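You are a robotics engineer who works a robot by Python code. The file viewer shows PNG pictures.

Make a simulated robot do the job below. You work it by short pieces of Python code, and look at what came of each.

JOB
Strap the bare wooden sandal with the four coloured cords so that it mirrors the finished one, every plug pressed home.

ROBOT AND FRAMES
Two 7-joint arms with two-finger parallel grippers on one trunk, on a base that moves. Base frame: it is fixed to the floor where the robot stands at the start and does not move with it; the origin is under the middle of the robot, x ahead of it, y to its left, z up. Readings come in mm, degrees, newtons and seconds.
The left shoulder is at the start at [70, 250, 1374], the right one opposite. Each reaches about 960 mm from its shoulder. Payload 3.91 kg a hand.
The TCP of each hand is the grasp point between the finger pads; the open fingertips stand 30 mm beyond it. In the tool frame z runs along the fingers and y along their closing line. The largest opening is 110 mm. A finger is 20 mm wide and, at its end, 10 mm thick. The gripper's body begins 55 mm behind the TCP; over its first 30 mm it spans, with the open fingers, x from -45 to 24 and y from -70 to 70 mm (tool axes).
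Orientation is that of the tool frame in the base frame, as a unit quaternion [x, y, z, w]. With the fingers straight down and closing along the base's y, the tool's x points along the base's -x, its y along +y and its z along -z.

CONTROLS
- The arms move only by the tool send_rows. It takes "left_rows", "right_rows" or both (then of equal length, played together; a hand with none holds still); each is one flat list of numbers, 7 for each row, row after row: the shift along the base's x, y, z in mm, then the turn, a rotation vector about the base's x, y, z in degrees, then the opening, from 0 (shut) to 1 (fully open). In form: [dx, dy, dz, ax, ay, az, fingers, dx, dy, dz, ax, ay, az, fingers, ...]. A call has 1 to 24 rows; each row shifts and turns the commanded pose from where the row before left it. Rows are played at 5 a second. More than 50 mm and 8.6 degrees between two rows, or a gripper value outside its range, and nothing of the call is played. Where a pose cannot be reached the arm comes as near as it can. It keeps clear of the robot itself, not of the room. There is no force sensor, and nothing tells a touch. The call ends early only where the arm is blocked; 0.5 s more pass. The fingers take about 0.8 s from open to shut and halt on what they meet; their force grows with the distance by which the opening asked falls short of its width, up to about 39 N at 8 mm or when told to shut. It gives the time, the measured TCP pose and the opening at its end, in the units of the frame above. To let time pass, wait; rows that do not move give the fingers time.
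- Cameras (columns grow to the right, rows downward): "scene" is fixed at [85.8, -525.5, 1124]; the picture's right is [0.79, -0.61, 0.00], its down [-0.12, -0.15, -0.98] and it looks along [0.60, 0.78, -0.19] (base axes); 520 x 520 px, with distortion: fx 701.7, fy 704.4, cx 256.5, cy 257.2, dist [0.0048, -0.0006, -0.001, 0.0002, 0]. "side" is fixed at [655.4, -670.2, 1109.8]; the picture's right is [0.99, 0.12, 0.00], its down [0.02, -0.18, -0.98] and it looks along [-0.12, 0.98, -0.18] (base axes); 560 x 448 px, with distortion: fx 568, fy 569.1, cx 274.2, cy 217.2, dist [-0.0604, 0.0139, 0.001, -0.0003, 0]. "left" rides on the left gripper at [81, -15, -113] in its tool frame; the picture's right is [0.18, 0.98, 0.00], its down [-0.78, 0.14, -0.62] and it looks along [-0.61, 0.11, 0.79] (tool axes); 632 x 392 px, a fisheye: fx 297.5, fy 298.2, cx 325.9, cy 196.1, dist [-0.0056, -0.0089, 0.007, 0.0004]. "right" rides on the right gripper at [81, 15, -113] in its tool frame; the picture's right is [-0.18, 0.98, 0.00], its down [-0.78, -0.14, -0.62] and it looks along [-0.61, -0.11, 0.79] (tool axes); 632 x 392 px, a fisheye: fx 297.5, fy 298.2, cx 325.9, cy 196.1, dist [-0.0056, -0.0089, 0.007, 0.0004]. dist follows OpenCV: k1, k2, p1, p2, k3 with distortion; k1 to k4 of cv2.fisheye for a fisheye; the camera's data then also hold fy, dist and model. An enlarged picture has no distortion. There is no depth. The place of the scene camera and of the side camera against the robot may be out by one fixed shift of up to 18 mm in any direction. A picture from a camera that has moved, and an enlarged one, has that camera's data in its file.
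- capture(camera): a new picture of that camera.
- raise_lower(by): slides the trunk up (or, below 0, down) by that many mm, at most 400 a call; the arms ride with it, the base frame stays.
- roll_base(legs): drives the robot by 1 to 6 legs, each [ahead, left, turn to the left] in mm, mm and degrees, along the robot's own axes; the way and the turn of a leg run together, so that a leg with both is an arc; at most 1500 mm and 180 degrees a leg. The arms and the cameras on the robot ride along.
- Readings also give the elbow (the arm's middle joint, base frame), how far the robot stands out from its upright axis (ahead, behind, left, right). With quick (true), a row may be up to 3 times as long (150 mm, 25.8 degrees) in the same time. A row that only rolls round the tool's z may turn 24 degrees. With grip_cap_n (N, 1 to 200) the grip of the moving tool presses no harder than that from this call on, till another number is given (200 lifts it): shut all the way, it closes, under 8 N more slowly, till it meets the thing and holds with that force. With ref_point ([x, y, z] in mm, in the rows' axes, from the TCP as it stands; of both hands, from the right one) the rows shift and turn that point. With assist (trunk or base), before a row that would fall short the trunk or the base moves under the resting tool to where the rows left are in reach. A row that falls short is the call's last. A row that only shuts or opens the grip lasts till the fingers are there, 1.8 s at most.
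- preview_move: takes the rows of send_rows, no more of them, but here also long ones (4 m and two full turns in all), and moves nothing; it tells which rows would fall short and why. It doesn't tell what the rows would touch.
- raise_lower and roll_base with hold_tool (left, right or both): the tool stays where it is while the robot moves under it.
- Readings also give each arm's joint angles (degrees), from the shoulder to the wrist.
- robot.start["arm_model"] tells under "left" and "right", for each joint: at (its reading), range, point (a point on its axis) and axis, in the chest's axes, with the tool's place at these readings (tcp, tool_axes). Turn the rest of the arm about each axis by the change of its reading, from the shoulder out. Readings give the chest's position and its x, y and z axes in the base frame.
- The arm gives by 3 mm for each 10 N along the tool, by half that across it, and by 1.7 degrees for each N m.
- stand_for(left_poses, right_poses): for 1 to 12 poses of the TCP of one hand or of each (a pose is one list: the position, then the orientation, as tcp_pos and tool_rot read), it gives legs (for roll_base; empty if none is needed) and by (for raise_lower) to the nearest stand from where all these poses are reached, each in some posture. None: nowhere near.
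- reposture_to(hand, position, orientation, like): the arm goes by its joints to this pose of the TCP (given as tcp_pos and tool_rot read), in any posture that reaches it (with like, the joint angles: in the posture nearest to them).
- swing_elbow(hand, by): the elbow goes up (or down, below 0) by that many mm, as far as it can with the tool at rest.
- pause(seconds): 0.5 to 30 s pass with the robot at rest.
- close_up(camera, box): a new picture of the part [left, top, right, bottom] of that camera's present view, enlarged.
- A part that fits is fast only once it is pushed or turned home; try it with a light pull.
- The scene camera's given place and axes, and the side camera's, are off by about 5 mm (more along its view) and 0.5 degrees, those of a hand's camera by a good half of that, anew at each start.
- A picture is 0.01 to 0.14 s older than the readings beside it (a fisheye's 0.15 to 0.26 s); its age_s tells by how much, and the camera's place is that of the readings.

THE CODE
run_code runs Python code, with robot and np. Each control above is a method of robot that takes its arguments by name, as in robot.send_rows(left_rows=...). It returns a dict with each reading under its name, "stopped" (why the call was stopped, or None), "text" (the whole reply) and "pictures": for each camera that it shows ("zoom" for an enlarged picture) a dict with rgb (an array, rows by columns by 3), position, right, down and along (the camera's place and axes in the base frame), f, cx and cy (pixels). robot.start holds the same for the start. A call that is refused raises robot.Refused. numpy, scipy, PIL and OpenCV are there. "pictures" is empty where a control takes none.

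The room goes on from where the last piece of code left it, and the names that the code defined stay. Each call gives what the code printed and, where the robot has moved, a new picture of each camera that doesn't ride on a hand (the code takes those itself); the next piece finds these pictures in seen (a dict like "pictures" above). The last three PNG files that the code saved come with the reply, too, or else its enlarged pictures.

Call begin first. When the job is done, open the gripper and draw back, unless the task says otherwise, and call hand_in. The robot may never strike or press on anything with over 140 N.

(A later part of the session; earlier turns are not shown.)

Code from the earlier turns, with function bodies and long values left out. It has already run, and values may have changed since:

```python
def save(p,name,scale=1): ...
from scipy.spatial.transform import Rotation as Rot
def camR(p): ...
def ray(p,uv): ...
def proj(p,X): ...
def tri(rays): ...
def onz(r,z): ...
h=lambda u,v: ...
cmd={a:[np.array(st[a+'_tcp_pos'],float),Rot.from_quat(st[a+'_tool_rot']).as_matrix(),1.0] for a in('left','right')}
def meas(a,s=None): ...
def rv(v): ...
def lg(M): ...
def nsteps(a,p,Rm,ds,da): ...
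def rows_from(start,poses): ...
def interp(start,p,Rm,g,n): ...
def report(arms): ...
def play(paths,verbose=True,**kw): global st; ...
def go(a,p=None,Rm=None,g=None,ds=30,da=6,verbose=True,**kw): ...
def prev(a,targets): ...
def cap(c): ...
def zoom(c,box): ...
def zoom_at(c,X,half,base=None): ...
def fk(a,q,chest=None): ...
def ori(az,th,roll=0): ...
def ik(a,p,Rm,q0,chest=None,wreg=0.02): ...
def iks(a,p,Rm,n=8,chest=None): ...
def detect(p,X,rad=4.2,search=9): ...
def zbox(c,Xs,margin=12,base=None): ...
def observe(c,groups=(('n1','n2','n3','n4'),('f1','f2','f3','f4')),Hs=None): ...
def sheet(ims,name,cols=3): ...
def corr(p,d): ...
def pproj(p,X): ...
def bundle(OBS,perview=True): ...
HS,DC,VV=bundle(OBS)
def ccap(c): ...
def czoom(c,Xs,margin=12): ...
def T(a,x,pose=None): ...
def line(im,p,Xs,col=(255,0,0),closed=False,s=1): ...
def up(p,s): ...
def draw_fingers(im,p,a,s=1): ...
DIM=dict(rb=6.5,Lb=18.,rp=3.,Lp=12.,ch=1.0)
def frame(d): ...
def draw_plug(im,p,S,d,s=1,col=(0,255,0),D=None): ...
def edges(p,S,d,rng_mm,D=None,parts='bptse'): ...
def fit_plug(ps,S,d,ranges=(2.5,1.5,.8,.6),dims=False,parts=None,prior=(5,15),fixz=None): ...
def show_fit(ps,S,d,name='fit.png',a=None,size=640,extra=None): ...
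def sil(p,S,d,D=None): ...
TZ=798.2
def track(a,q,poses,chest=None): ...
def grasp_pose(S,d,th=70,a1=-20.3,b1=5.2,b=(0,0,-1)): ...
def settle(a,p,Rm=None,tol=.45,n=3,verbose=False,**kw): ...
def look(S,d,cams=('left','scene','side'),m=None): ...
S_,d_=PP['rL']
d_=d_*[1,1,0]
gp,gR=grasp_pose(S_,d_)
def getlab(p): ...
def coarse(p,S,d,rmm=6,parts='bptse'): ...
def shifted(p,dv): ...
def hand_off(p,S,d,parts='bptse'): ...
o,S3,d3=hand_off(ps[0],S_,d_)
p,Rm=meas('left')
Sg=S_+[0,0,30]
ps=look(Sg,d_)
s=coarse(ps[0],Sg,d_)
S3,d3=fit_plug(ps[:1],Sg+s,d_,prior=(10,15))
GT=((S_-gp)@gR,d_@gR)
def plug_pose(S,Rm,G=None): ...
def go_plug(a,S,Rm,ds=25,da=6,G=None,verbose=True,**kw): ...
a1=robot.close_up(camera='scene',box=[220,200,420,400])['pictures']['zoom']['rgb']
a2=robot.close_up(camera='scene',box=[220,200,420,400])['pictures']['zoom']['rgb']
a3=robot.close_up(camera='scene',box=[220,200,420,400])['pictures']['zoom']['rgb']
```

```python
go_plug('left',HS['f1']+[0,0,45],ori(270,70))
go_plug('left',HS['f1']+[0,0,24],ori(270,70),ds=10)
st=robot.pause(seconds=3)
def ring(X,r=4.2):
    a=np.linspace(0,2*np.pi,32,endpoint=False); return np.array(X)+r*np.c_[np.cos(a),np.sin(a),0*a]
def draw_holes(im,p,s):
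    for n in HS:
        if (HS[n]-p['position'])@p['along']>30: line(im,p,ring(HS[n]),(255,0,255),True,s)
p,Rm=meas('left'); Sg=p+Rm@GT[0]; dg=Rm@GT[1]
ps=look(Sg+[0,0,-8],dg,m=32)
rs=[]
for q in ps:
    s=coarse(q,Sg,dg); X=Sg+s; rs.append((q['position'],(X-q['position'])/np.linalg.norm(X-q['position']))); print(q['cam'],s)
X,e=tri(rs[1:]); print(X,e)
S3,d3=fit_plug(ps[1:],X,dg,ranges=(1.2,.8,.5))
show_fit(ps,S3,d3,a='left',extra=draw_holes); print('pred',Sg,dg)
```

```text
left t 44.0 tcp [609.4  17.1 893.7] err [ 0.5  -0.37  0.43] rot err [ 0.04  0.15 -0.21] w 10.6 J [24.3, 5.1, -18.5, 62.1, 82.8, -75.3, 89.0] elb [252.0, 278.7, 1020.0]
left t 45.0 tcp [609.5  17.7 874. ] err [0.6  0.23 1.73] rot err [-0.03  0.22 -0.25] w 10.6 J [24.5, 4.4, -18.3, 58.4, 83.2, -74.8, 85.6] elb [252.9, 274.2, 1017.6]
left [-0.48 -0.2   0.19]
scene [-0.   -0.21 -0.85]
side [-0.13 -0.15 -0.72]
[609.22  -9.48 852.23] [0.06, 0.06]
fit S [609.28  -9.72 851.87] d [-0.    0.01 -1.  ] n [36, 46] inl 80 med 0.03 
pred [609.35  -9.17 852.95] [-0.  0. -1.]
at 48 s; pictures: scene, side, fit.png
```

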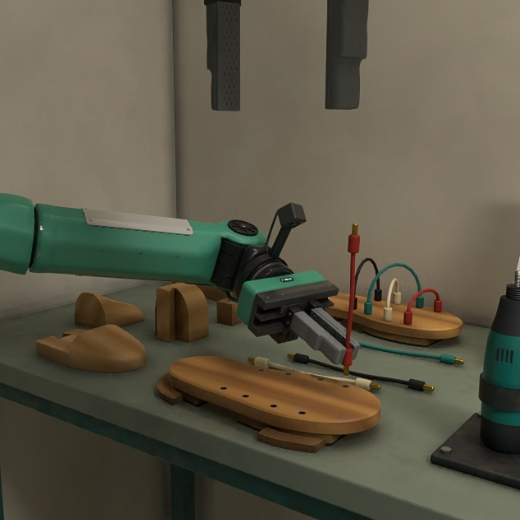

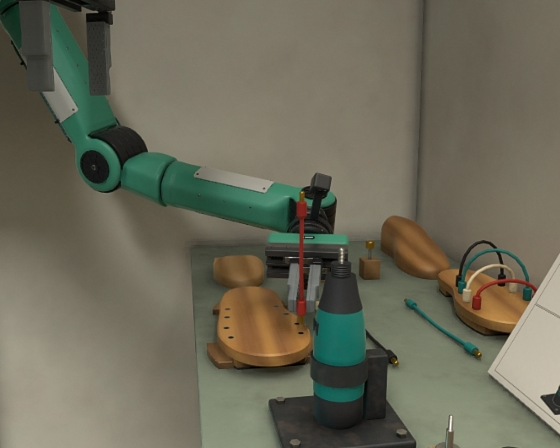

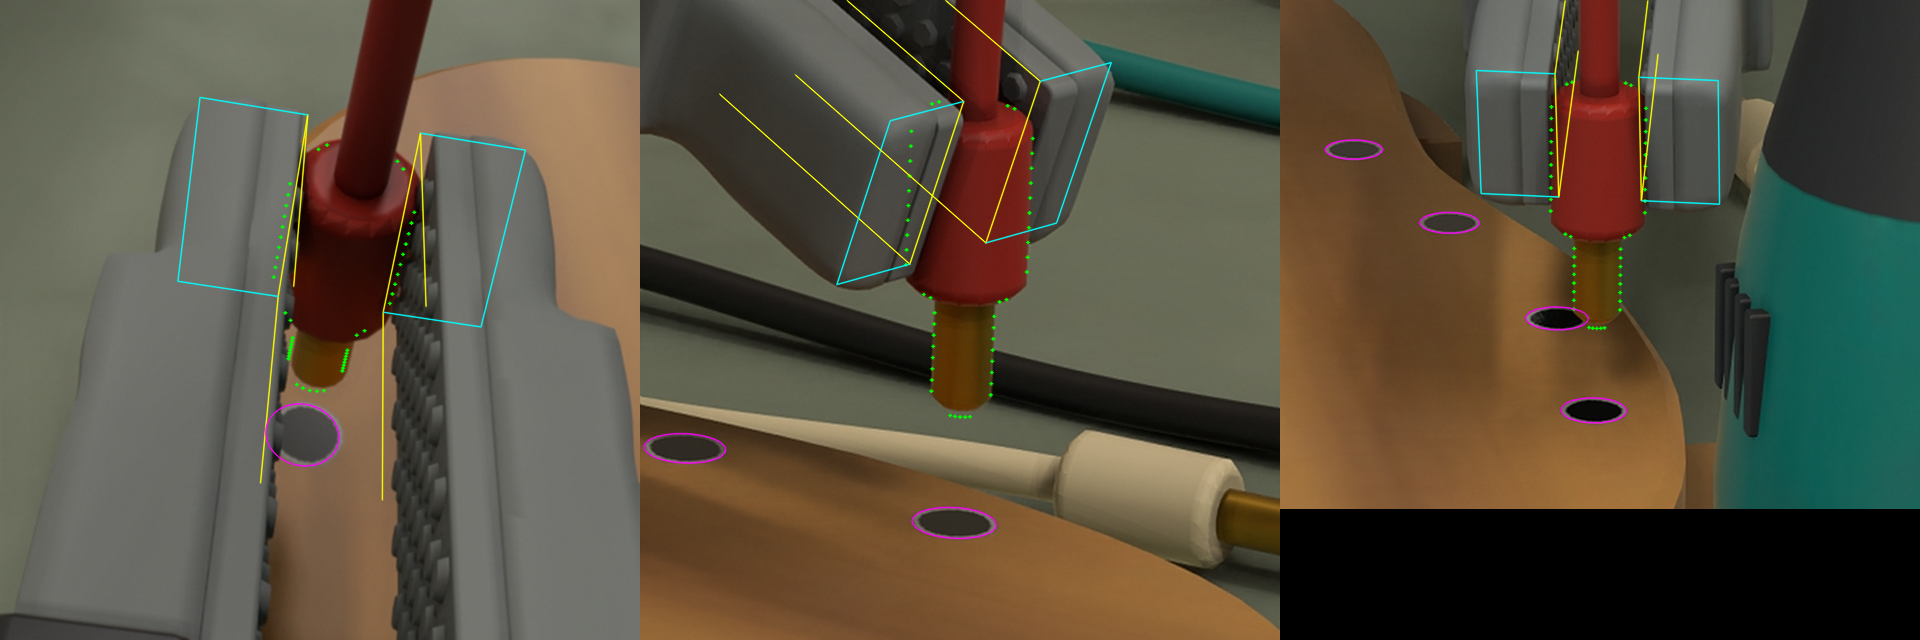

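```python
DIM['Lp']=12.3
def measure(Sg,dg,cams=('scene','side'),show=('left',),parts='bptse',rmm=4,name='fit.png',m=30,a=None,use_coarse=True):
    ps=look(Sg+[0,0,-4],dg,cams=tuple(cams)+tuple(show),m=m); k=len(cams); X=Sg
    if use_coarse:
        rs=[]
        for q in ps[:k]:
            Y=Sg+coarse(q,Sg,dg,rmm,parts); rs.append((q['position'],(Y-q['position'])/np.linalg.norm(Y-q['position'])))
        X,e=tri(rs)
        if max(e)>.6: print('coarse disagreement',e)
    S3,d3=fit_plug(ps[:k],X,dg,ranges=(1.2,.8,.5),parts=[parts]*k)
    ims=show_fit(ps,S3,d3,name=name,a=a,extra=draw_holes)
    return S3,d3,ims
def nudge(a,v,ds=4,**kw): return go(a,cmd[a][0]+np.array(v,float),ds=ds,**kw)
Hh=HS['f1']
nudge('left',Hh+[0,0,14.5]-S3)
S3,d3,i1=measure(Hh+[0,0,14.5],d3,name=None); print('rel',S3-Hh,'tip',S3+12*d3-Hh)
e=(Hh-(S3+12*d3))*[1,1,0]
if np.linalg.norm(e)>.4:
    nudge('left',e); S3,d3,i1=measure(S3+e,d3,name=None); print('rel',S3-Hh,'tip',S3+12*d3-Hh)
nudge('left',[0,0,-6],ds=2)
S3,d3,i2=measure(S3+[0,0,-6],d3,name=None,parts='bse'); print('rel',S3-Hh)
sheet(i1+i2,'fit.png')
```

```text
left t 49.2 tcp [607.5  18.2 863.6] err [-1.03  0.42  1.76] rot err [ 0.04  0.15 -0.21] w 10.6 J [24.6, 4.2, -18.2, 56.6, 83.3, -74.6, 84.0] elb [250.6, 269.7, 1017.8]
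fit S [607.91  -8.75 841.38] d [-0.    0.01 -1.  ] n [41, 49] inl 89 med 0.02 
rel [-0.99  0.67 14.45] tip [-1.02  0.84  2.45]
left t 49.7 tcp [607.7  17.2 863.6] err [-1.84  0.26  1.76] rot err [-0.03  0.22 -0.25] w 10.6 J [24.8, 4.1, -18.1, 56.1, 83.4, -74.6, 83.8] elb [254.6, 272.1, 1019.2]
fit S [609.33  -9.08 840.98] d [-0.    0.02 -1.  ] n [41, 49] inl 89 med 0.02 
rel [ 0.42  0.33 14.05] tip [0.41 0.53 2.05]
left t 50.6 tcp [609.6  16.2 857.8] err [ 0.06 -0.74  1.96] rot err [-0.08  0.17 -0.32] w 10.6 J [25.1, 3.8, -18.0, 54.8, 83.6, -74.5, 82.6] elb [257.7, 271.3, 1024.2]
fit S [609.29  -9.75 836.14] d [ 0.01  0.01 -1.  ] n [20, 28] inl 46 med 0.04 
rel [ 0.39 -0.34  9.2 ]
at 51 s; pictures: scene, side, fit.png
```

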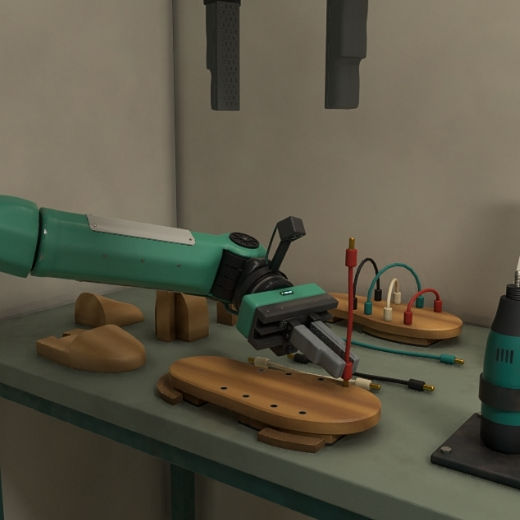

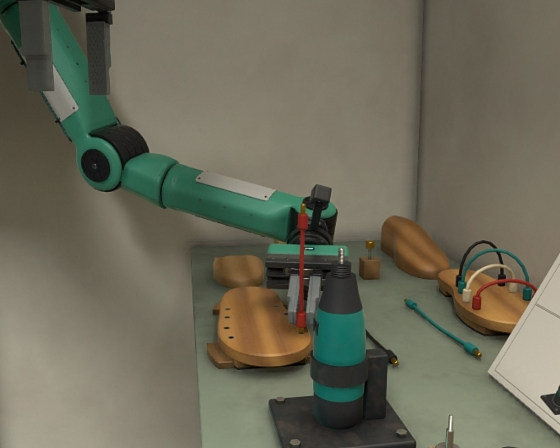

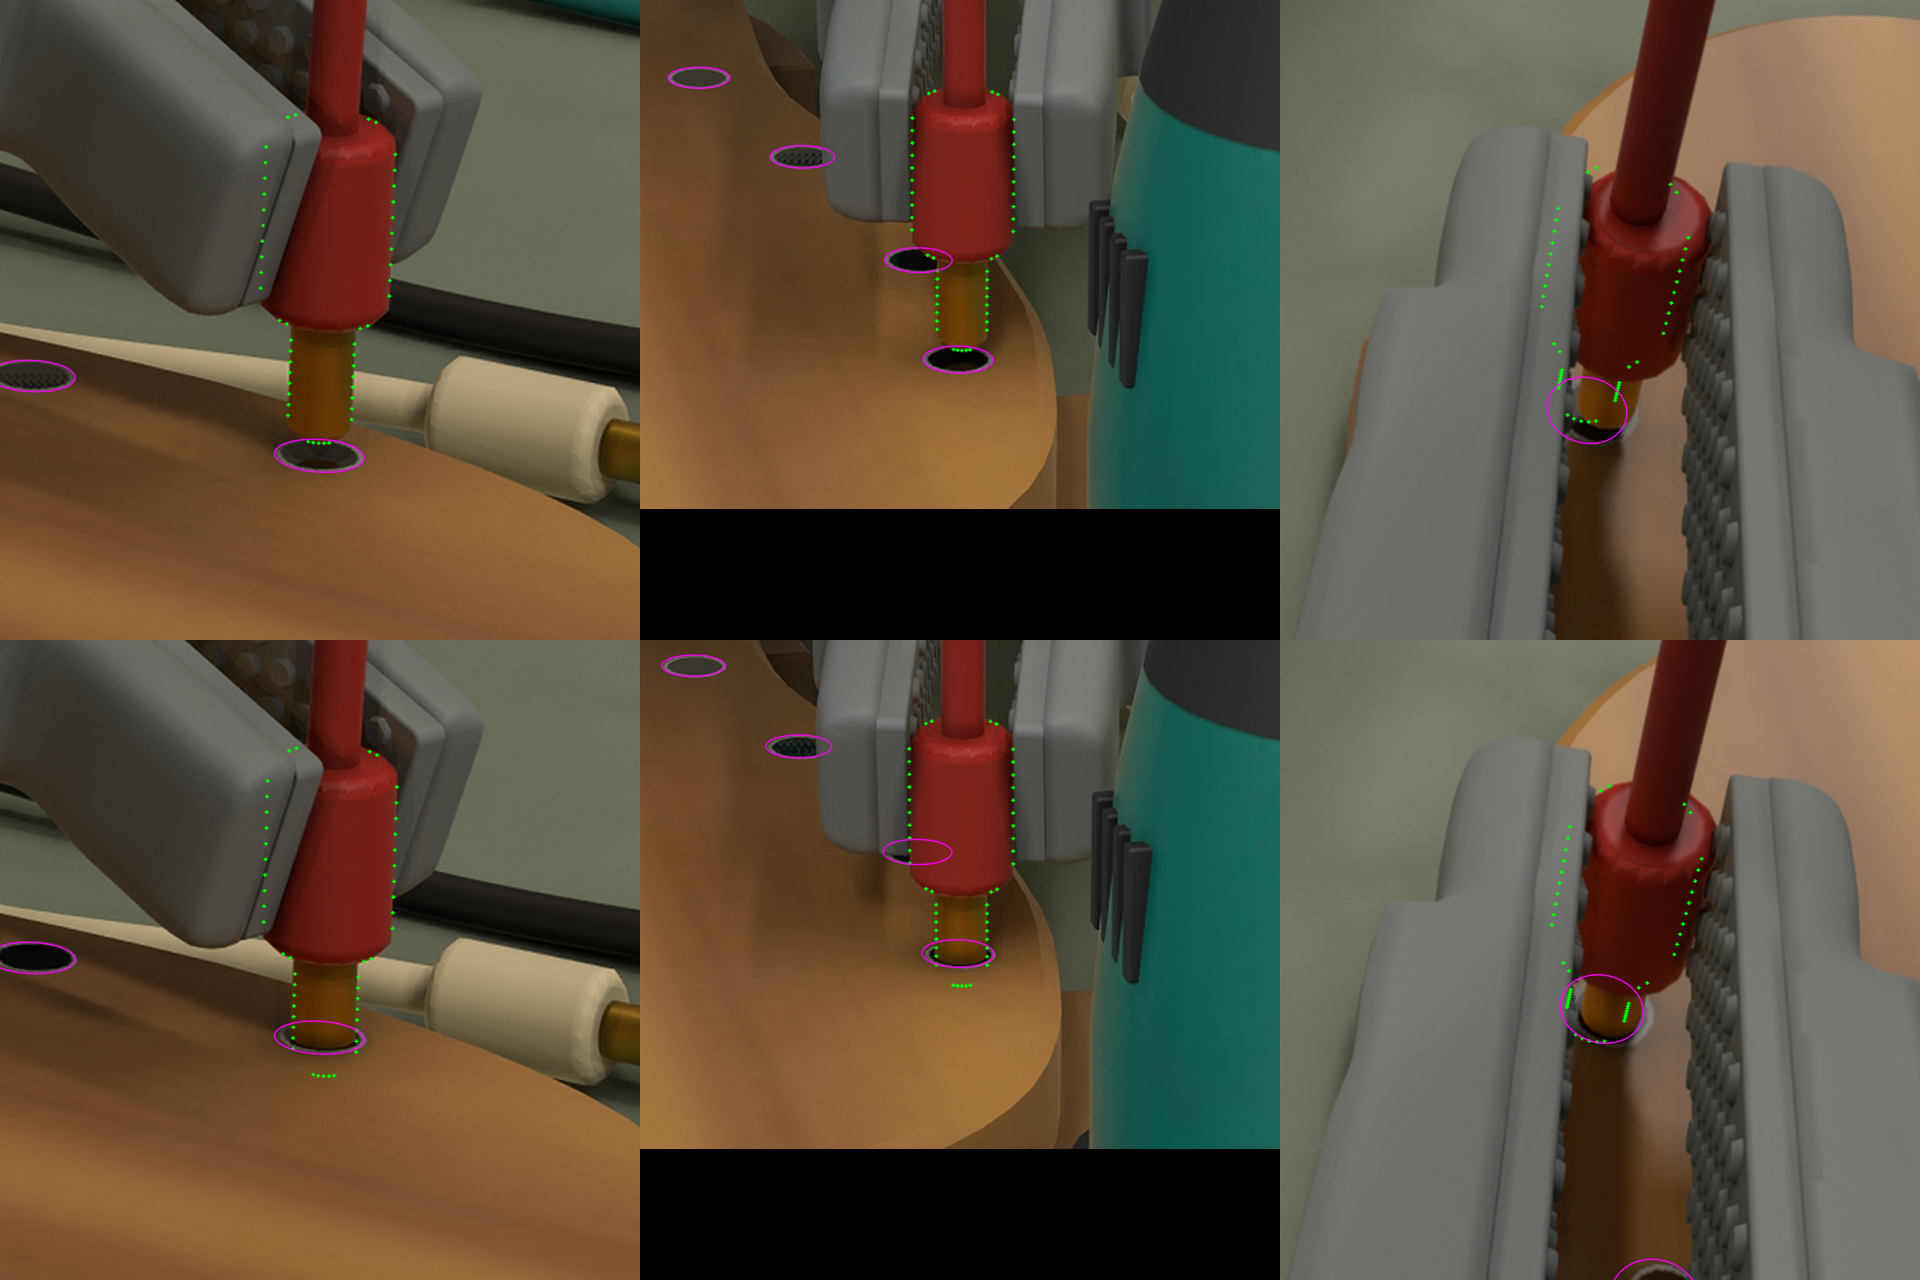

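```python
ims=[]
for dz in (4,4,2):
    nudge('left',[0,0,-dz],ds=2)
    S3,d3,i2=measure(np.r_[S3[:2],max(Hh[2],S3[2]-dz)],d3,name=None,parts='bse',show=()); print('rel',S3-Hh); ims+=i2
sheet(ims[0::2]+ims[1::2],'fit.png')
```

```text
left t 51.4 tcp [608.5  17.4 857. ] err [-1.04  0.46  5.16] rot err [-0.19  0.15 -0.21] w 10.6 J [25.1, 3.7, -18.0, 54.3, 83.6, -74.4, 82.2] elb [257.7, 271.3, 1024.2]
fit S [609.25  -9.79 833.52] d [ 0.  0. -1.] n [20, 28] inl 46 med 0.04 
rel [ 0.34 -0.38  6.59]
left t 52.0 tcp [609.4  17.3 852.8] err [-0.14  0.36  4.96] rot err [-0.55  0.33 -0.52] w 10.6 J [25.7, 3.5, -17.9, 52.8, 84.0, -74.8, 81.3] elb [259.8, 266.8, 1024.9]
fit S [609.32  -9.79 831.65] d [-0. -0. -1.] n [19, 28] inl 46 med 0.04 
rel [ 0.41 -0.38  4.72]
left t 52.5 tcp [609.1  16.2 850.9] err [-0.44 -0.74  5.06] rot err [-0.37  0.15 -0.5 ] w 10.6 J [25.6, 3.4, -17.8, 52.5, 84.0, -74.6, 80.9] elb [259.8, 266.8, 1024.9]
fit S [609.33  -9.8  829.4 ] d [ 0.   -0.01 -1.  ] n [19, 28] inl 46 med 0.04 
rel [ 0.42 -0.39  2.46]
at 53 s; pictures: scene, side, fit.png
```

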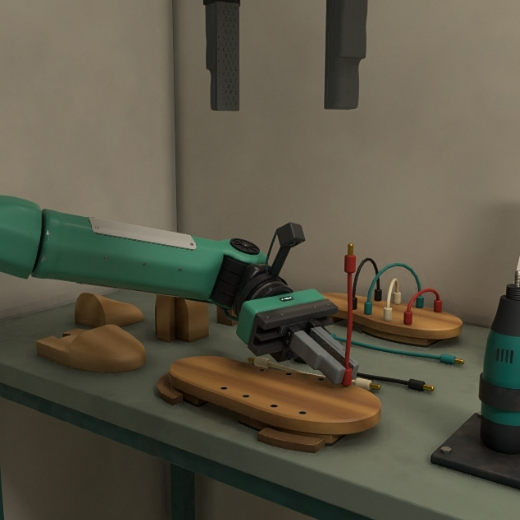

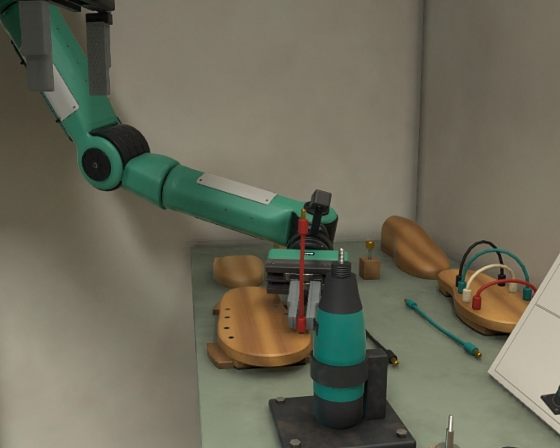

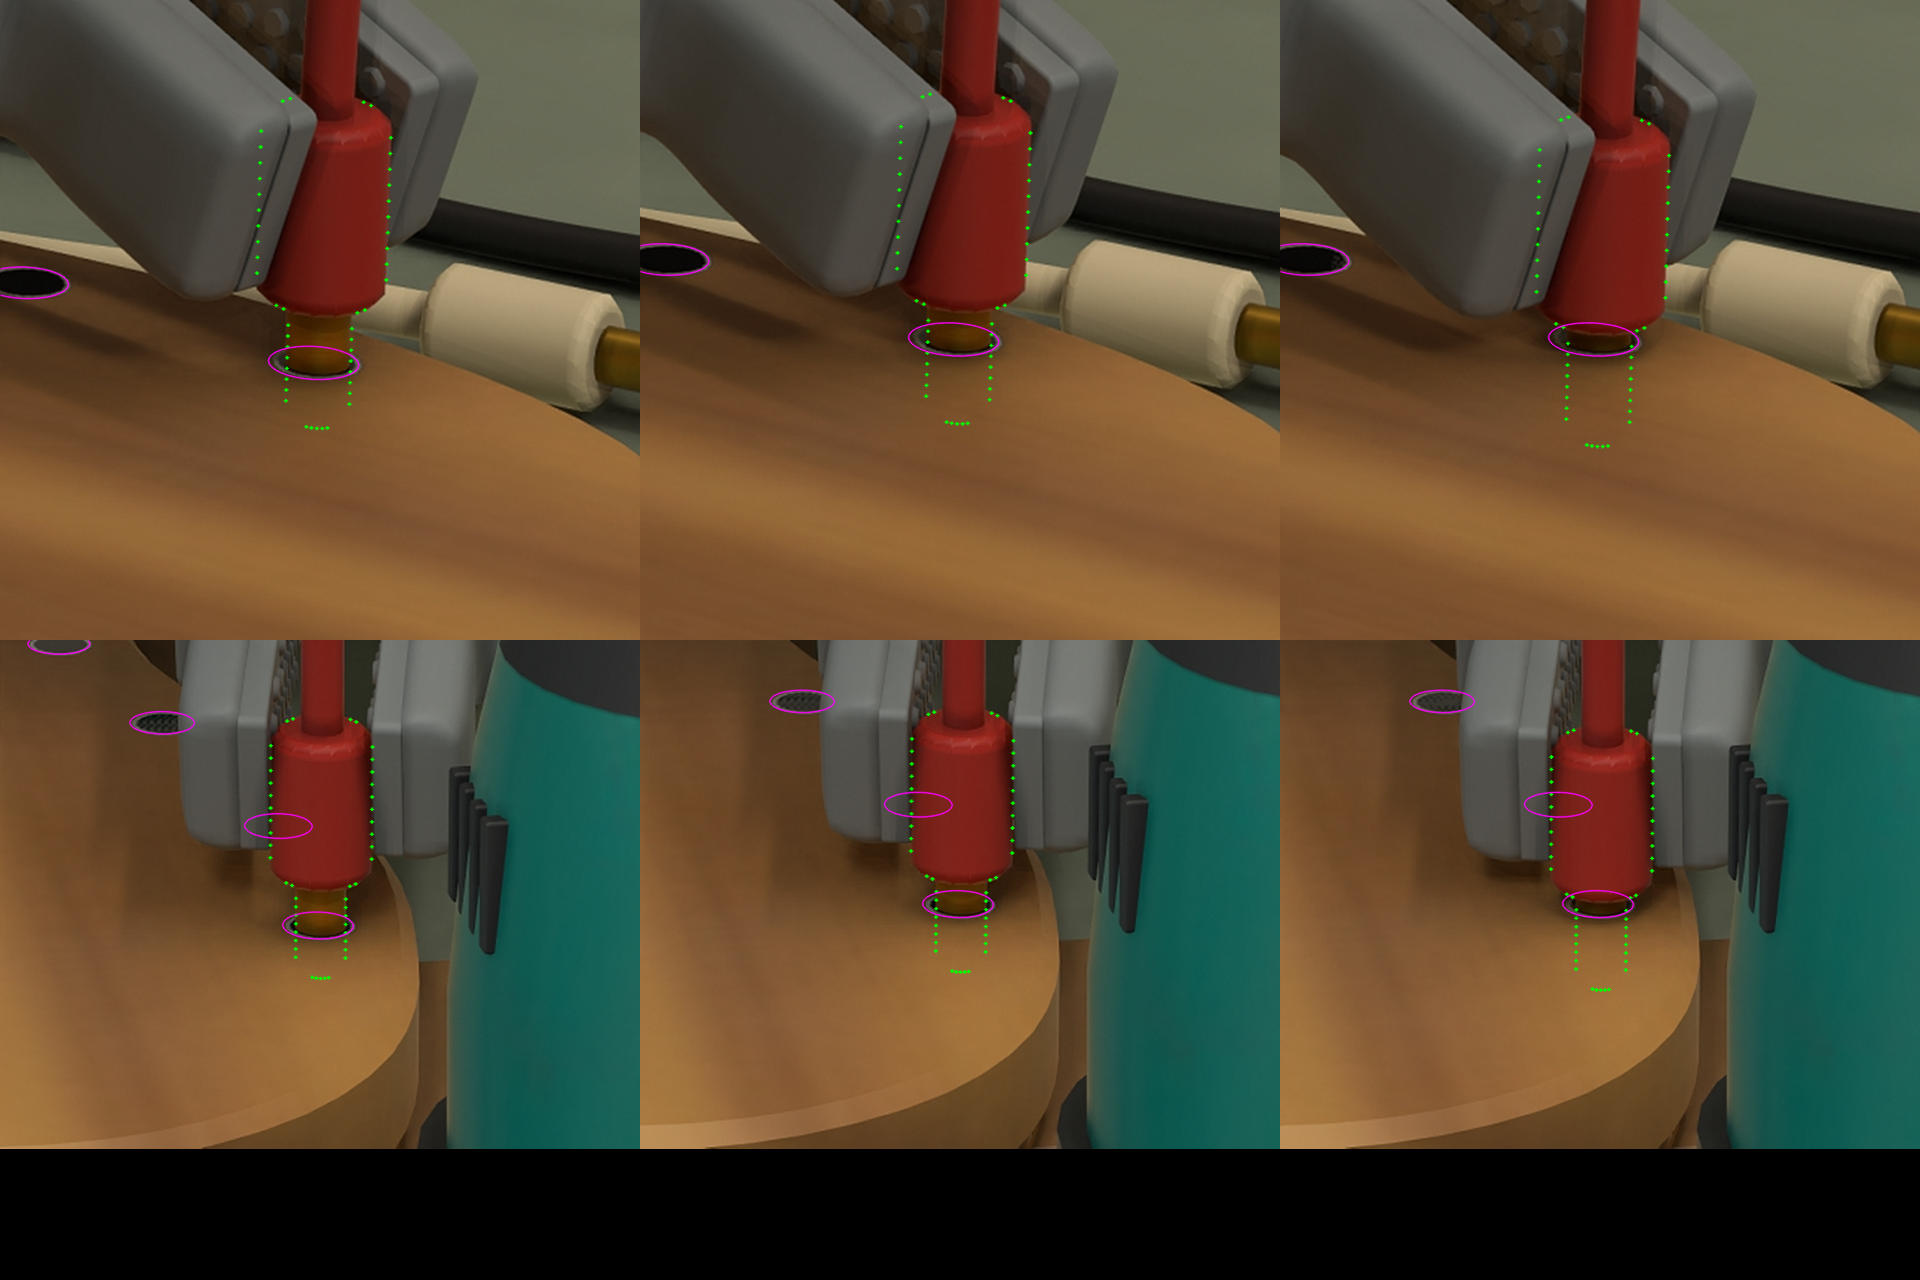

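```python
ims=[]
for dz in (2.5,1.5):
    nudge('left',[0,0,-dz],ds=2)
    S3,d3,i2=measure(np.r_[S3[:2],max(Hh[2],S3[2]-dz)],d3,name=None,parts='bse',show=()); print('rel',S3-Hh); ims+=i2
sheet(ims[0::2]+ims[1::2],'fit.png',2)
```

```text
left t 53.2 tcp [609.7  16.8 850.6] err [ 0.16 -0.14  7.26] rot err [-0.48  0.26 -0.48] w 10.6 J [25.9, 3.3, -17.8, 51.7, 84.1, -74.7, 80.4] elb [260.9, 269.5, 1022.8]
fit S [609.4   -9.76 827.38] d [ 0.  0. -1.] n [20, 28] inl 45 med 0.03 
rel [ 0.5  -0.35  0.45]
left t 53.5 tcp [609.7  16.8 850.1] err [ 0.16 -0.14  8.26] rot err [-0.59  0.15 -0.5 ] w 10.6 J [25.9, 3.3, -17.7, 51.6, 84.2, -74.7, 80.1] elb [261.0, 267.2, 1019.5]
fit S [609.4   -9.73 826.77] d [ 0.  0. -1.] n [20, 28] inl 47 med 0.03 
rel [ 0.5  -0.32 -0.16]
at 53 s; pictures: scene, side, fit.png
```

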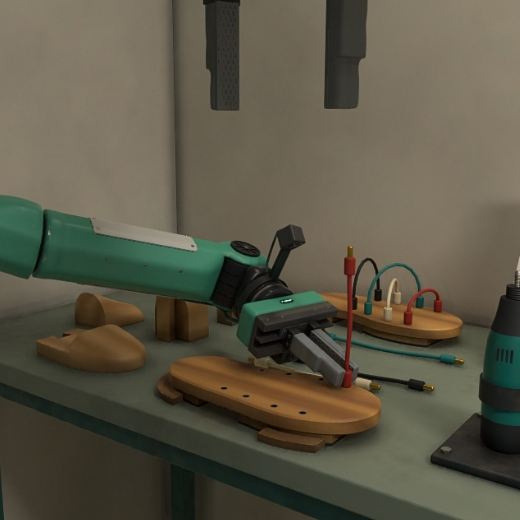

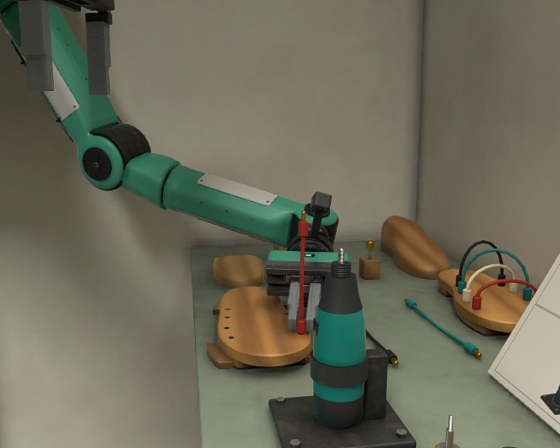

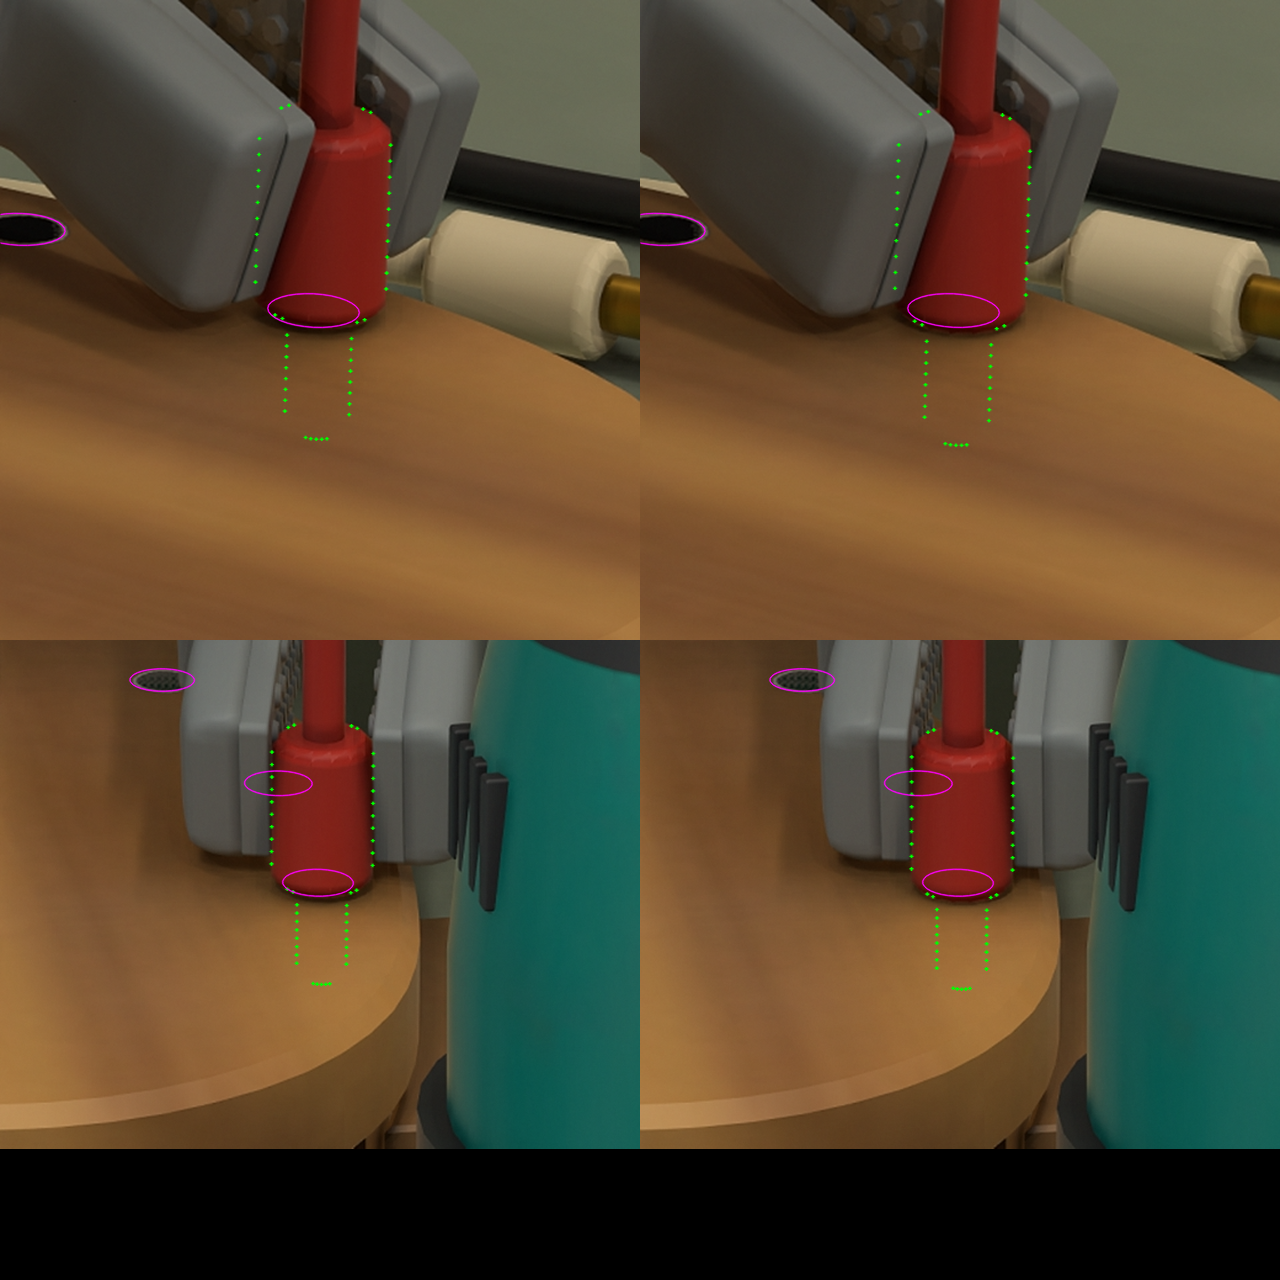

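```python
ims=[]
nudge('left',[0,0,-1.2],ds=2)
S3,d3,i2=measure(Hh,d3,name=None,parts='bse',show=()); print('rel',S3-Hh)
nudge('left',[0,0,6.5],ds=2)
S3,d3,i2=measure(Hh,d3,name=None,parts='bse',show=()); print('rel',S3-Hh)
go('left',g=0.24)
go('left',cmd['left'][0]-40*cmd['left'][1][:,2],ds=10)
S3,d3,i2=measure(Hh,d3,parts='bse'); print('rel',S3-Hh)
```

```text
left t 53.8 tcp [609.   17.8 850.5] err [-0.54  0.86  9.86] rot err [-0.84  0.17 -0.61] w 10.6 J [25.9, 3.2, -17.6, 51.3, 84.3, -74.7, 79.9] elb [260.3, 266.5, 1023.4]
fit S [609.44  -9.63 826.71] d [ 0.01 -0.   -1.  ] n [20, 28] inl 47 med 0.04 
rel [ 0.54 -0.22 -0.22]
left t 55.2 tcp [608.9  17.4 850.9] err [-0.64  0.46  3.76] rot err [ 0.1   0.22 -0.25] w 10.6 J [25.3, 3.5, -17.9, 53.0, 83.5, -74.2, 81.2] elb [257.8, 266.9, 1023.7]
fit S [609.46  -9.76 826.75] d [ 0.01  0.01 -1.  ] n [20, 28] inl 47 med 0.04 
rel [ 0.56 -0.35 -0.18]
left t 56.3 tcp [608.6  14.4 848. ] err [-0.94 -2.54  0.86] rot err [ 0.1   0.22 -0.25] w 26.6 J [25.4, 3.4, -17.9, 53.0, 83.4, -74.2, 81.2] elb [257.8, 266.9, 1023.7]
left t 57.6 tcp [610.8  54.2 862.6] err [ 1.26 -0.33  1.78] rot err [ 0.1   0.22 -0.25] w 26.6 J [24.8, 6.5, -16.5, 56.0, 84.6, -77.1, 82.5] elb [254.6, 288.0, 1019.0]
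fit S [609.33  -9.78 826.75] d [-0.    0.01 -1.  ] n [28, 28] inl 56 med 0.02 
rel [ 0.42 -0.36 -0.18]
at 58 s; pictures: scene, side, fit.png
```

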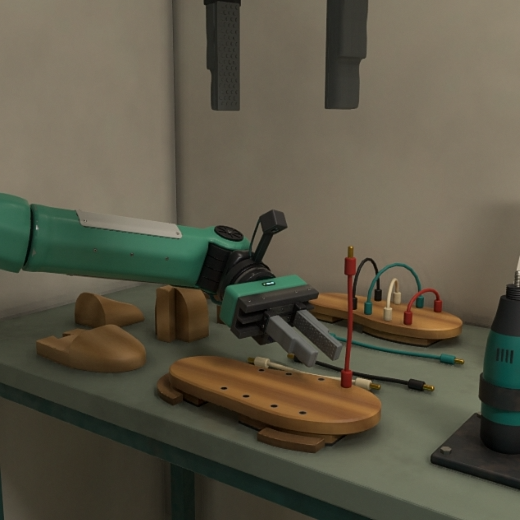

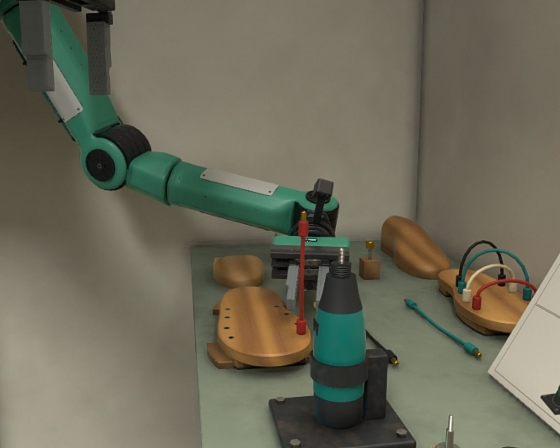

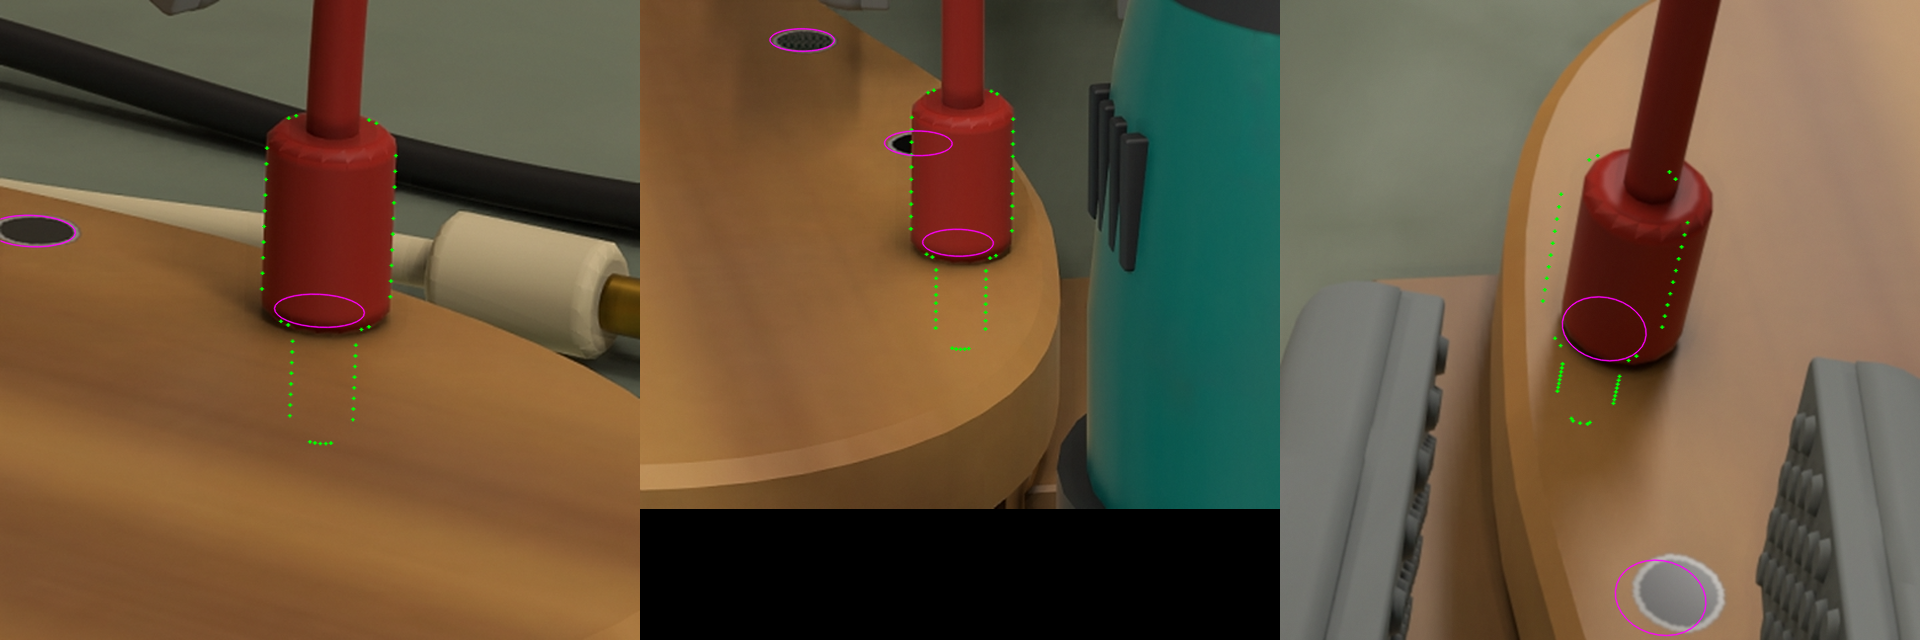

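```python
from matplotlib.path import Path as MP
```

```text
Traceback (most recent call last):
  File "code25", line 2, in <module>
    from matplotlib.path import Path as MP
ModuleNotFoundError: No module named 'matplotlib'
at 58 s; pictures: none, as the robot has not moved
```

```python
SB,dB,_=measure(np.array([611,-11,969.]),np.array([0,0,1.]),show=(),rmm=8)
def boxpts(x,y,z,step=8):
    g=np.meshgrid(*[np.linspace(a,b,max(2,int((b-a)/step)+1)) for a,b in(x,y,z)]); P=np.c_[g[0].ravel(),g[1].ravel(),g[2].ravel()]
    k=np.zeros(len(P),bool)
    for i,(a,b) in enumerate((x,y,z)): k|=np.isclose(P[:,i],a)|np.isclose(P[:,i],b)
    return P[k]
def sph(c,r,n=120):
    v=np.random.default_rng(1).normal(size=(n,3)); return np.array(c)+r*v/np.linalg.norm(v,axis=1)[:,None]
def handparts(a,w=26):
    sy=-1 if a=='left' else 1
    return dict(body=boxpts((-25,25),(-70,70),(-102,-50)),box=boxpts((-48,-25),(-30,30),(-98,-57)),cam=sph([90,sy*17,-126],22),
      flange=np.vstack([sph([0,0,-120],38),sph([0,0,-145],38)]),wrist=sph([0,0,-190],52,250),
      fing=np.vstack([boxpts((-11,11),(w/2,w/2+16),(-50,0),5),boxpts((-11,11),(-w/2-16,-w/2),(-50,0),5)]),
      tips=np.vstack([boxpts((-10,10),(w/2,w/2+11),(0,30.5),5),boxpts((-10,10),(-w/2-11,-w/2),(0,30.5),5)]))
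SAND=np.array([[569,-78],[595,-70],[611,-50],[620,-15],[617,15],[597,58],[576,90],[563,140],[540,174],[507,178],[485,155],[478,113],[490,44],[502,-18],[512,-42],[527,-59],[545,-73]],float)
def rect(x0,x1,y0,y1): return np.array([[x0,y0],[x1,y0],[x1,y1],[x0,y1]],float)
def circ(x,y,r): a=np.linspace(0,2*np.pi,12,endpoint=False); return np.c_[x+r*np.cos(a),y+r*np.sin(a)]
PRISM=dict(table=(np.array([[545,-400],[480,-73],[370,520],[900,620],[1060,-300]],float),750,TZ),sandal=(SAND,TZ,827),
  cradle1=(np.array([[488,2],[492,-20],[505,-50],[520,-42],[505,2]],float),TZ,812),cradle2=(np.array([[465,110],[468,160],[505,193],[550,183],[575,140],[520,120]],float),TZ,812),
  mid=(rect(572,648,298,370),TZ,868),toe=(rect(425,525,243,390),TZ,850),heel=(rect(545,625,400,490),TZ,850),pin=(rect(690,735,325,365),TZ,865),last=(rect(760,870,320,560),TZ,890),
  fin=(rect(825,960,40,330),TZ,925),drill=(circ(662,-172,42),TZ,985),plate=(rect(585,725,-260,-105),TZ,812),sign=(rect(820,1000,-400,-30),TZ,1060),cords=(rect(610,840,-40,225),TZ,810))
def polydist(P,poly):
    A=poly;B=np.roll(poly,-1,0); AB=B-A; AP=P[:,None,:2]-A[None]
    t=np.clip((AP*AB).sum(2)/(AB*AB).sum(1),0,1); d=np.linalg.norm(AP-t[...,None]*AB,axis=2).min(1)
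    cond=((A[None,:,1]>P[:,None,1])!=(B[None,:,1]>P[:,None,1]))&(P[:,None,0]<A[None,:,0]+AB[None,:,0]*(P[:,None,1]-A[None,:,1])/(AB[None,:,1]+1e-9))
    return np.where(cond.sum(1)%2==1,-d,d)
CAPS={}   # name: (points, radius) for standing cords and plugs
def clear(a,poses,w=26,skip=(),lim=25):
    hp=handparts(a,w); best={}
    for i,ps_ in enumerate(poses):
        p,Rm=ps_[0],ps_[1]
        for k,P in hp.items():
            W=p+P@Rm.T
            for n,(poly,z0,z1) in PRISM.items():
                if n in skip or W[:,2].min()>z1+lim: continue
                d2=polydist(W,poly); dz=np.maximum(W[:,2]-z1,z0-W[:,2])
                d=np.where((d2>0)&(dz>0),np.hypot(d2,dz),np.maximum(d2,dz)).min()
                if d<best.get((k,n),(lim,))[0]: best[(k,n)]=(round(float(d),1),i)
            for n,(Q,r) in CAPS.items():
                if n in skip: continue
                d=np.sqrt(((W[:,None]-Q[None])**2).sum(2).min())-r
                if d<best.get((k,n),(lim,))[0]: best[(k,n)]=(round(float(d),1),i)
    print('clearances',sorted(best.items(),key=lambda kv:kv[1][0])); return best
def Gtool(th,a1,b1):
    p,Rm=grasp_pose(np.zeros(3),np.array([1.,0,0]),th,a1,b1); return (-p@Rm,np.array([1.,0,0])@Rm)
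def arch_path(A,B,SB,dB,Ri,Rf,G,Lc,hover=20,n=36):
    """from the grasp (SB,dB,Ri) to hovering over hole B; A is the seated plug's hole"""
    top=A+[0,0,18]; e=(B-A)*[1,1,0]; span=np.linalg.norm(e); e/=span; u=np.cross([0,0,1.],e)
    Q=rv(180*u); tw=lg((Q@Ri).T@Rf); P=[]
    cf=np.hypot(span,hover); af=np.arctan2(span,hover)
    def nominal(f):
        ph=max(np.pi*f,1e-4); c=Lc*np.sin(ph/2)/(ph/2)
        c=max(c,cf) if cf>2*Lc/np.pi else c+(cf-2*Lc/np.pi)*f
        return top+c*(np.sin(af*f)*e+np.cos(af*f)*np.array([0,0,1.]))
    off=(SB-18*dB)-nominal(0)
    for i in range(n+1):
        f=i/n; Rm=rv(180*f*u)@Ri@rv(tw*f); S=nominal(f)+off*(1-f)**2+18*(Rm@G[1])
        P.append((S-Rm@G[0],Rm,0.))
    print('twist',tw,np.linalg.norm(tw)); return P
th=80; G2=Gtool(th,-21.7,8.5); print(G2)
az=np.radians(-105); gp,Ri=grasp_pose(SB,dB,th,-21.7,8.5,b=[np.cos(az),np.sin(az),0]); print(gp,Ri)
Rf=ori(-25,th)
P=arch_path(HS['f1'],HS['n1'],SB,dB,Ri,Rf,G2,106.5)
fin=(HS['n1']-Rf@G2[0],Rf)
clear('left',P+[fin],w=12)
q=track('left',np.array([39,18,-64,51,-50,54,75.]),[p[:2] for p in P[::6]]+[fin])
```

```text
fit S [611.09  -9.24 969.56] d [0.02 0.02 1.  ] n [47, 49] inl 93 med 0.02 
(array([-12.85,   0.  ,  25.9 ]), array([-0.98,  0.  ,  0.17]))
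[616.8   12.92 951.89] [[-0.06  0.97 -0.25]
 [-0.19 -0.26 -0.95]
 [-0.98 -0.01  0.2 ]]
twist [17.41  1.4  -2.57] 17.655605932412712
clearances [(('tips', 'sandal'), (1.9, 37)), (('body', 'sandal'), (2.8, 37)), (('fing', 'sandal'), (6.2, 37)), (('cam', 'cords'), (7.5, 0)), (('box', 'table'), (9.1, 37)), (('tips', 'cradle1'), (17.9, 37)), (('cam', 'table'), (19.3, 0)), (('fing', 'cradle1'), (21.2, 37))]
   [617.  13. 952.] [ 49.  10. -75.  30. -14.  89.  59.] err 0.0 margin 26 elbow [ 371.  298. 1115.]
   [593.   6. 955.] [ 50.  19. -76.  52. -31.  73.  44.] err 0.0 margin 42 elbow [ 366.  360. 1129.]
   [568.  -2. 949.] [ 47.  25. -71.  72. -57.  57.  40.] err 0.0 margin 48 elbow [ 344.  403. 1126.]
   [546.  -9. 935.] [ 45.  30. -75.  89. -90.  41.  48.] err 0.0 margin 53 elbow [ 327.  432. 1128.]
   [528. -15. 915.] [  30.   28.  -64.   99. -141.   41.   58.] err 0.0 margin 23 elbow [ 260.  419. 1065.]
   [512. -21. 892.] [  -8.   -6.  -20.  100. -164.   39.   -5.] err 0.0 margin 0 elbow [ 30. 198. 978.]
   [503. -24. 864.] [-12.  -5. -24.  89. -99.   1. -90.] err 0.0 margin 18 elbow [  6. 207. 981.]
   [503. -24. 844.] [ -1.  10. -45.  85. -89. -19. -80.] err 0.0 margin 33 elbow [ 77. 303. 977.]
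at 58 s; pictures: fit.png
```

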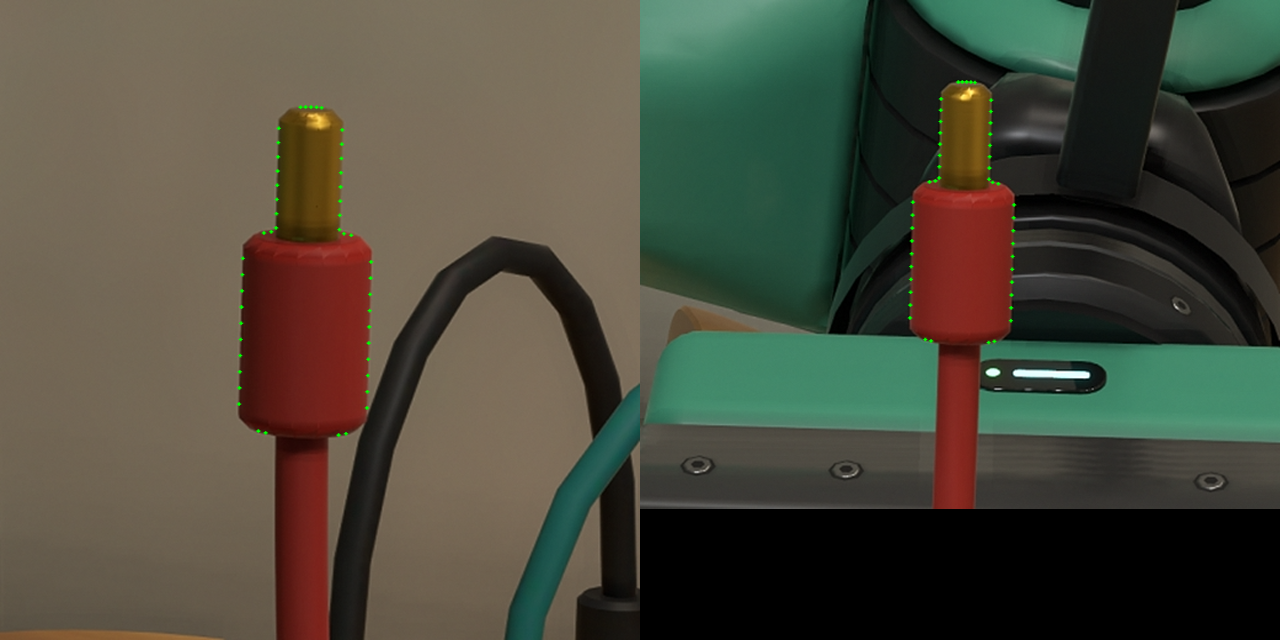

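```python
PRISM['cords']=(np.array([[610,180],[660,10],[725,-45],[840,-10],[760,215]],float),TZ,810)
th=77; G2=Gtool(th,-21.7,8.5)
az=np.radians(-95); gp,Ri=grasp_pose(SB,dB,th,-21.7,8.5,b=[np.cos(az),np.sin(az),0])
Rf=ori(-48,th)
P=arch_path(HS['f1'],HS['n1'],SB,dB,Ri,Rf,G2,106.5)
fin=(HS['n1']-Rf@G2[0],Rf)
bdir=np.array([np.cos(az),np.sin(az),0])
clear('left',[(gp-40*bdir,Ri)]+P+[fin],w=12)
q=track('left',np.array([39,18,-64,51,-50,54,75.]),[(gp-40*bdir+[0,0,130],Ri),(gp-40*bdir,Ri)]+[p[:2] for p in P[::6]]+[fin])
go('left',[590,130,950],ori(270,75))
go('left',[590,130,1100],ori(270,80))
def repost(a,p,Rm,like):
    global st
    st=robot.reposture_to(hand=a,position=[float(x) for x in p],orientation=[float(x) for x in Rot.from_matrix(Rm).as_quat()],like=[float(x) for x in like])
    cmd[a]=[np.array(p,float),Rm.copy(),cmd[a][2]]; print(st['stopped']); report([a])
q,e,m=ik('left',np.array([590,130,1100.]),Ri,np.array([49,10,-75,50,-14,89,59.])); print(q,e,m)
repost('left',[590,130,1100],Ri,q)
```

```text
twist [ 4.67  1.19 -0.19] 4.8266619774933
clearances [(('box', 'sandal'), (0.6, 38)), (('tips', 'sandal'), (2.1, 38)), (('cam', 'cords'), (4.6, 0)), (('body', 'sandal'), (5.6, 38)), (('fing', 'sandal'), (8.0, 38)), (('cam', 'sandal'), (11.3, 1)), (('cam', 'table'), (12.5, 0)), (('box', 'table'), (13.6, 38)), (('tips', 'cradle1'), (17.2, 38)), (('wrist', 'mid'), (19.8, 0)), (('cam', 'cradle2'), (20.0, 0)), (('fing', 'cradle1'), (23.0, 38))]
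   [ 616.   54. 1080.] [ 43.  28. -60.  69. -18.  66.  72.] err 0.0 margin 49 elbow [ 322.  424. 1117.]
   [616.  54. 950.] [ 43.  18. -69.  42. -11.  80.  57.] err 0.0 margin 35 elbow [ 338.  356. 1097.]
   [613.  14. 950.] [ 43.  15. -70.  43. -12.  77.  56.] err 0.0 margin 38 elbow [ 341.  336. 1093.]
   [589.   7. 951.] [ 43.  21. -70.  56. -25.  68.  37.] err 0.0 margin 44 elbow [ 336.  373. 1101.]
   [567.   1. 944.] [ 40.  25. -66.  70. -44.  55.  24.] err 0.0 margin 48 elbow [ 315.  404. 1098.]
   [547.  -5. 929.] [ 36.  29. -65.  82. -66.  41.  15.] err 0.0 margin 52 elbow [ 289.  426. 1089.]
   [531. -10. 910.] [ 36.  32. -72.  91. -91.  22.  13.] err 0.0 margin 53 elbow [ 278.  444. 1093.]
   [517. -14. 890.] [   9.   20.  -42.   94. -123.   27.  -11.] err 0.0 margin 41 elbow [ 144.  372. 1000.]
   [509. -17. 866.] [   4.   18.  -44.   89. -102.    7.  -64.] err 0.0 margin 41 elbow [111. 357. 990.]
   [509. -17. 846.] [  5.  18. -46.  86. -73.   5. -92.] err 0.0 margin 41 elbow [118. 357. 991.]
left t 59.0 tcp [590.7 130.4 953.8] err [0.7 0.4 3.8] rot err [ 0.06  0.26 -0.2 ] w 26.6 J [19.6, 15.2, -11.6, 74.2, 92.8, -84.1, 92.9] elb [216.1, 350.0, 1016.7]
left t 60.4 tcp [ 593.3  130.6 1101.1] err [3.3 0.6 1.1] rot err [ 0.1   0.04 -0.46] w 26.6 J [23.2, 17.0, -8.6, 89.3, 97.9, -86.0, 110.8] elb [237.5, 364.5, 1027.0]
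[ 43.16  39.74 -62.92  76.9  -10.81  67.54  69.9 ] 0.0008829073896167251 47.45939086217999
Traceback (most recent call last):
  File "code27", line 18, in <module>
    repost('left',[590,130,1100],Ri,q)
    ~~~~~~^^^^^^^^^^^^^^^^^^^^^^^^^^^^
  File "code27", line 15, in repost
    st=robot.reposture_to(hand=a,position=[float(x) for x in p],orientation=[float(x) for x in Rot.from_matrix(Rm).as_quat()],like=[float(x) for x in like])
Refused: it found no way there; nothing moved
at 60 s; pictures: scene, side
```

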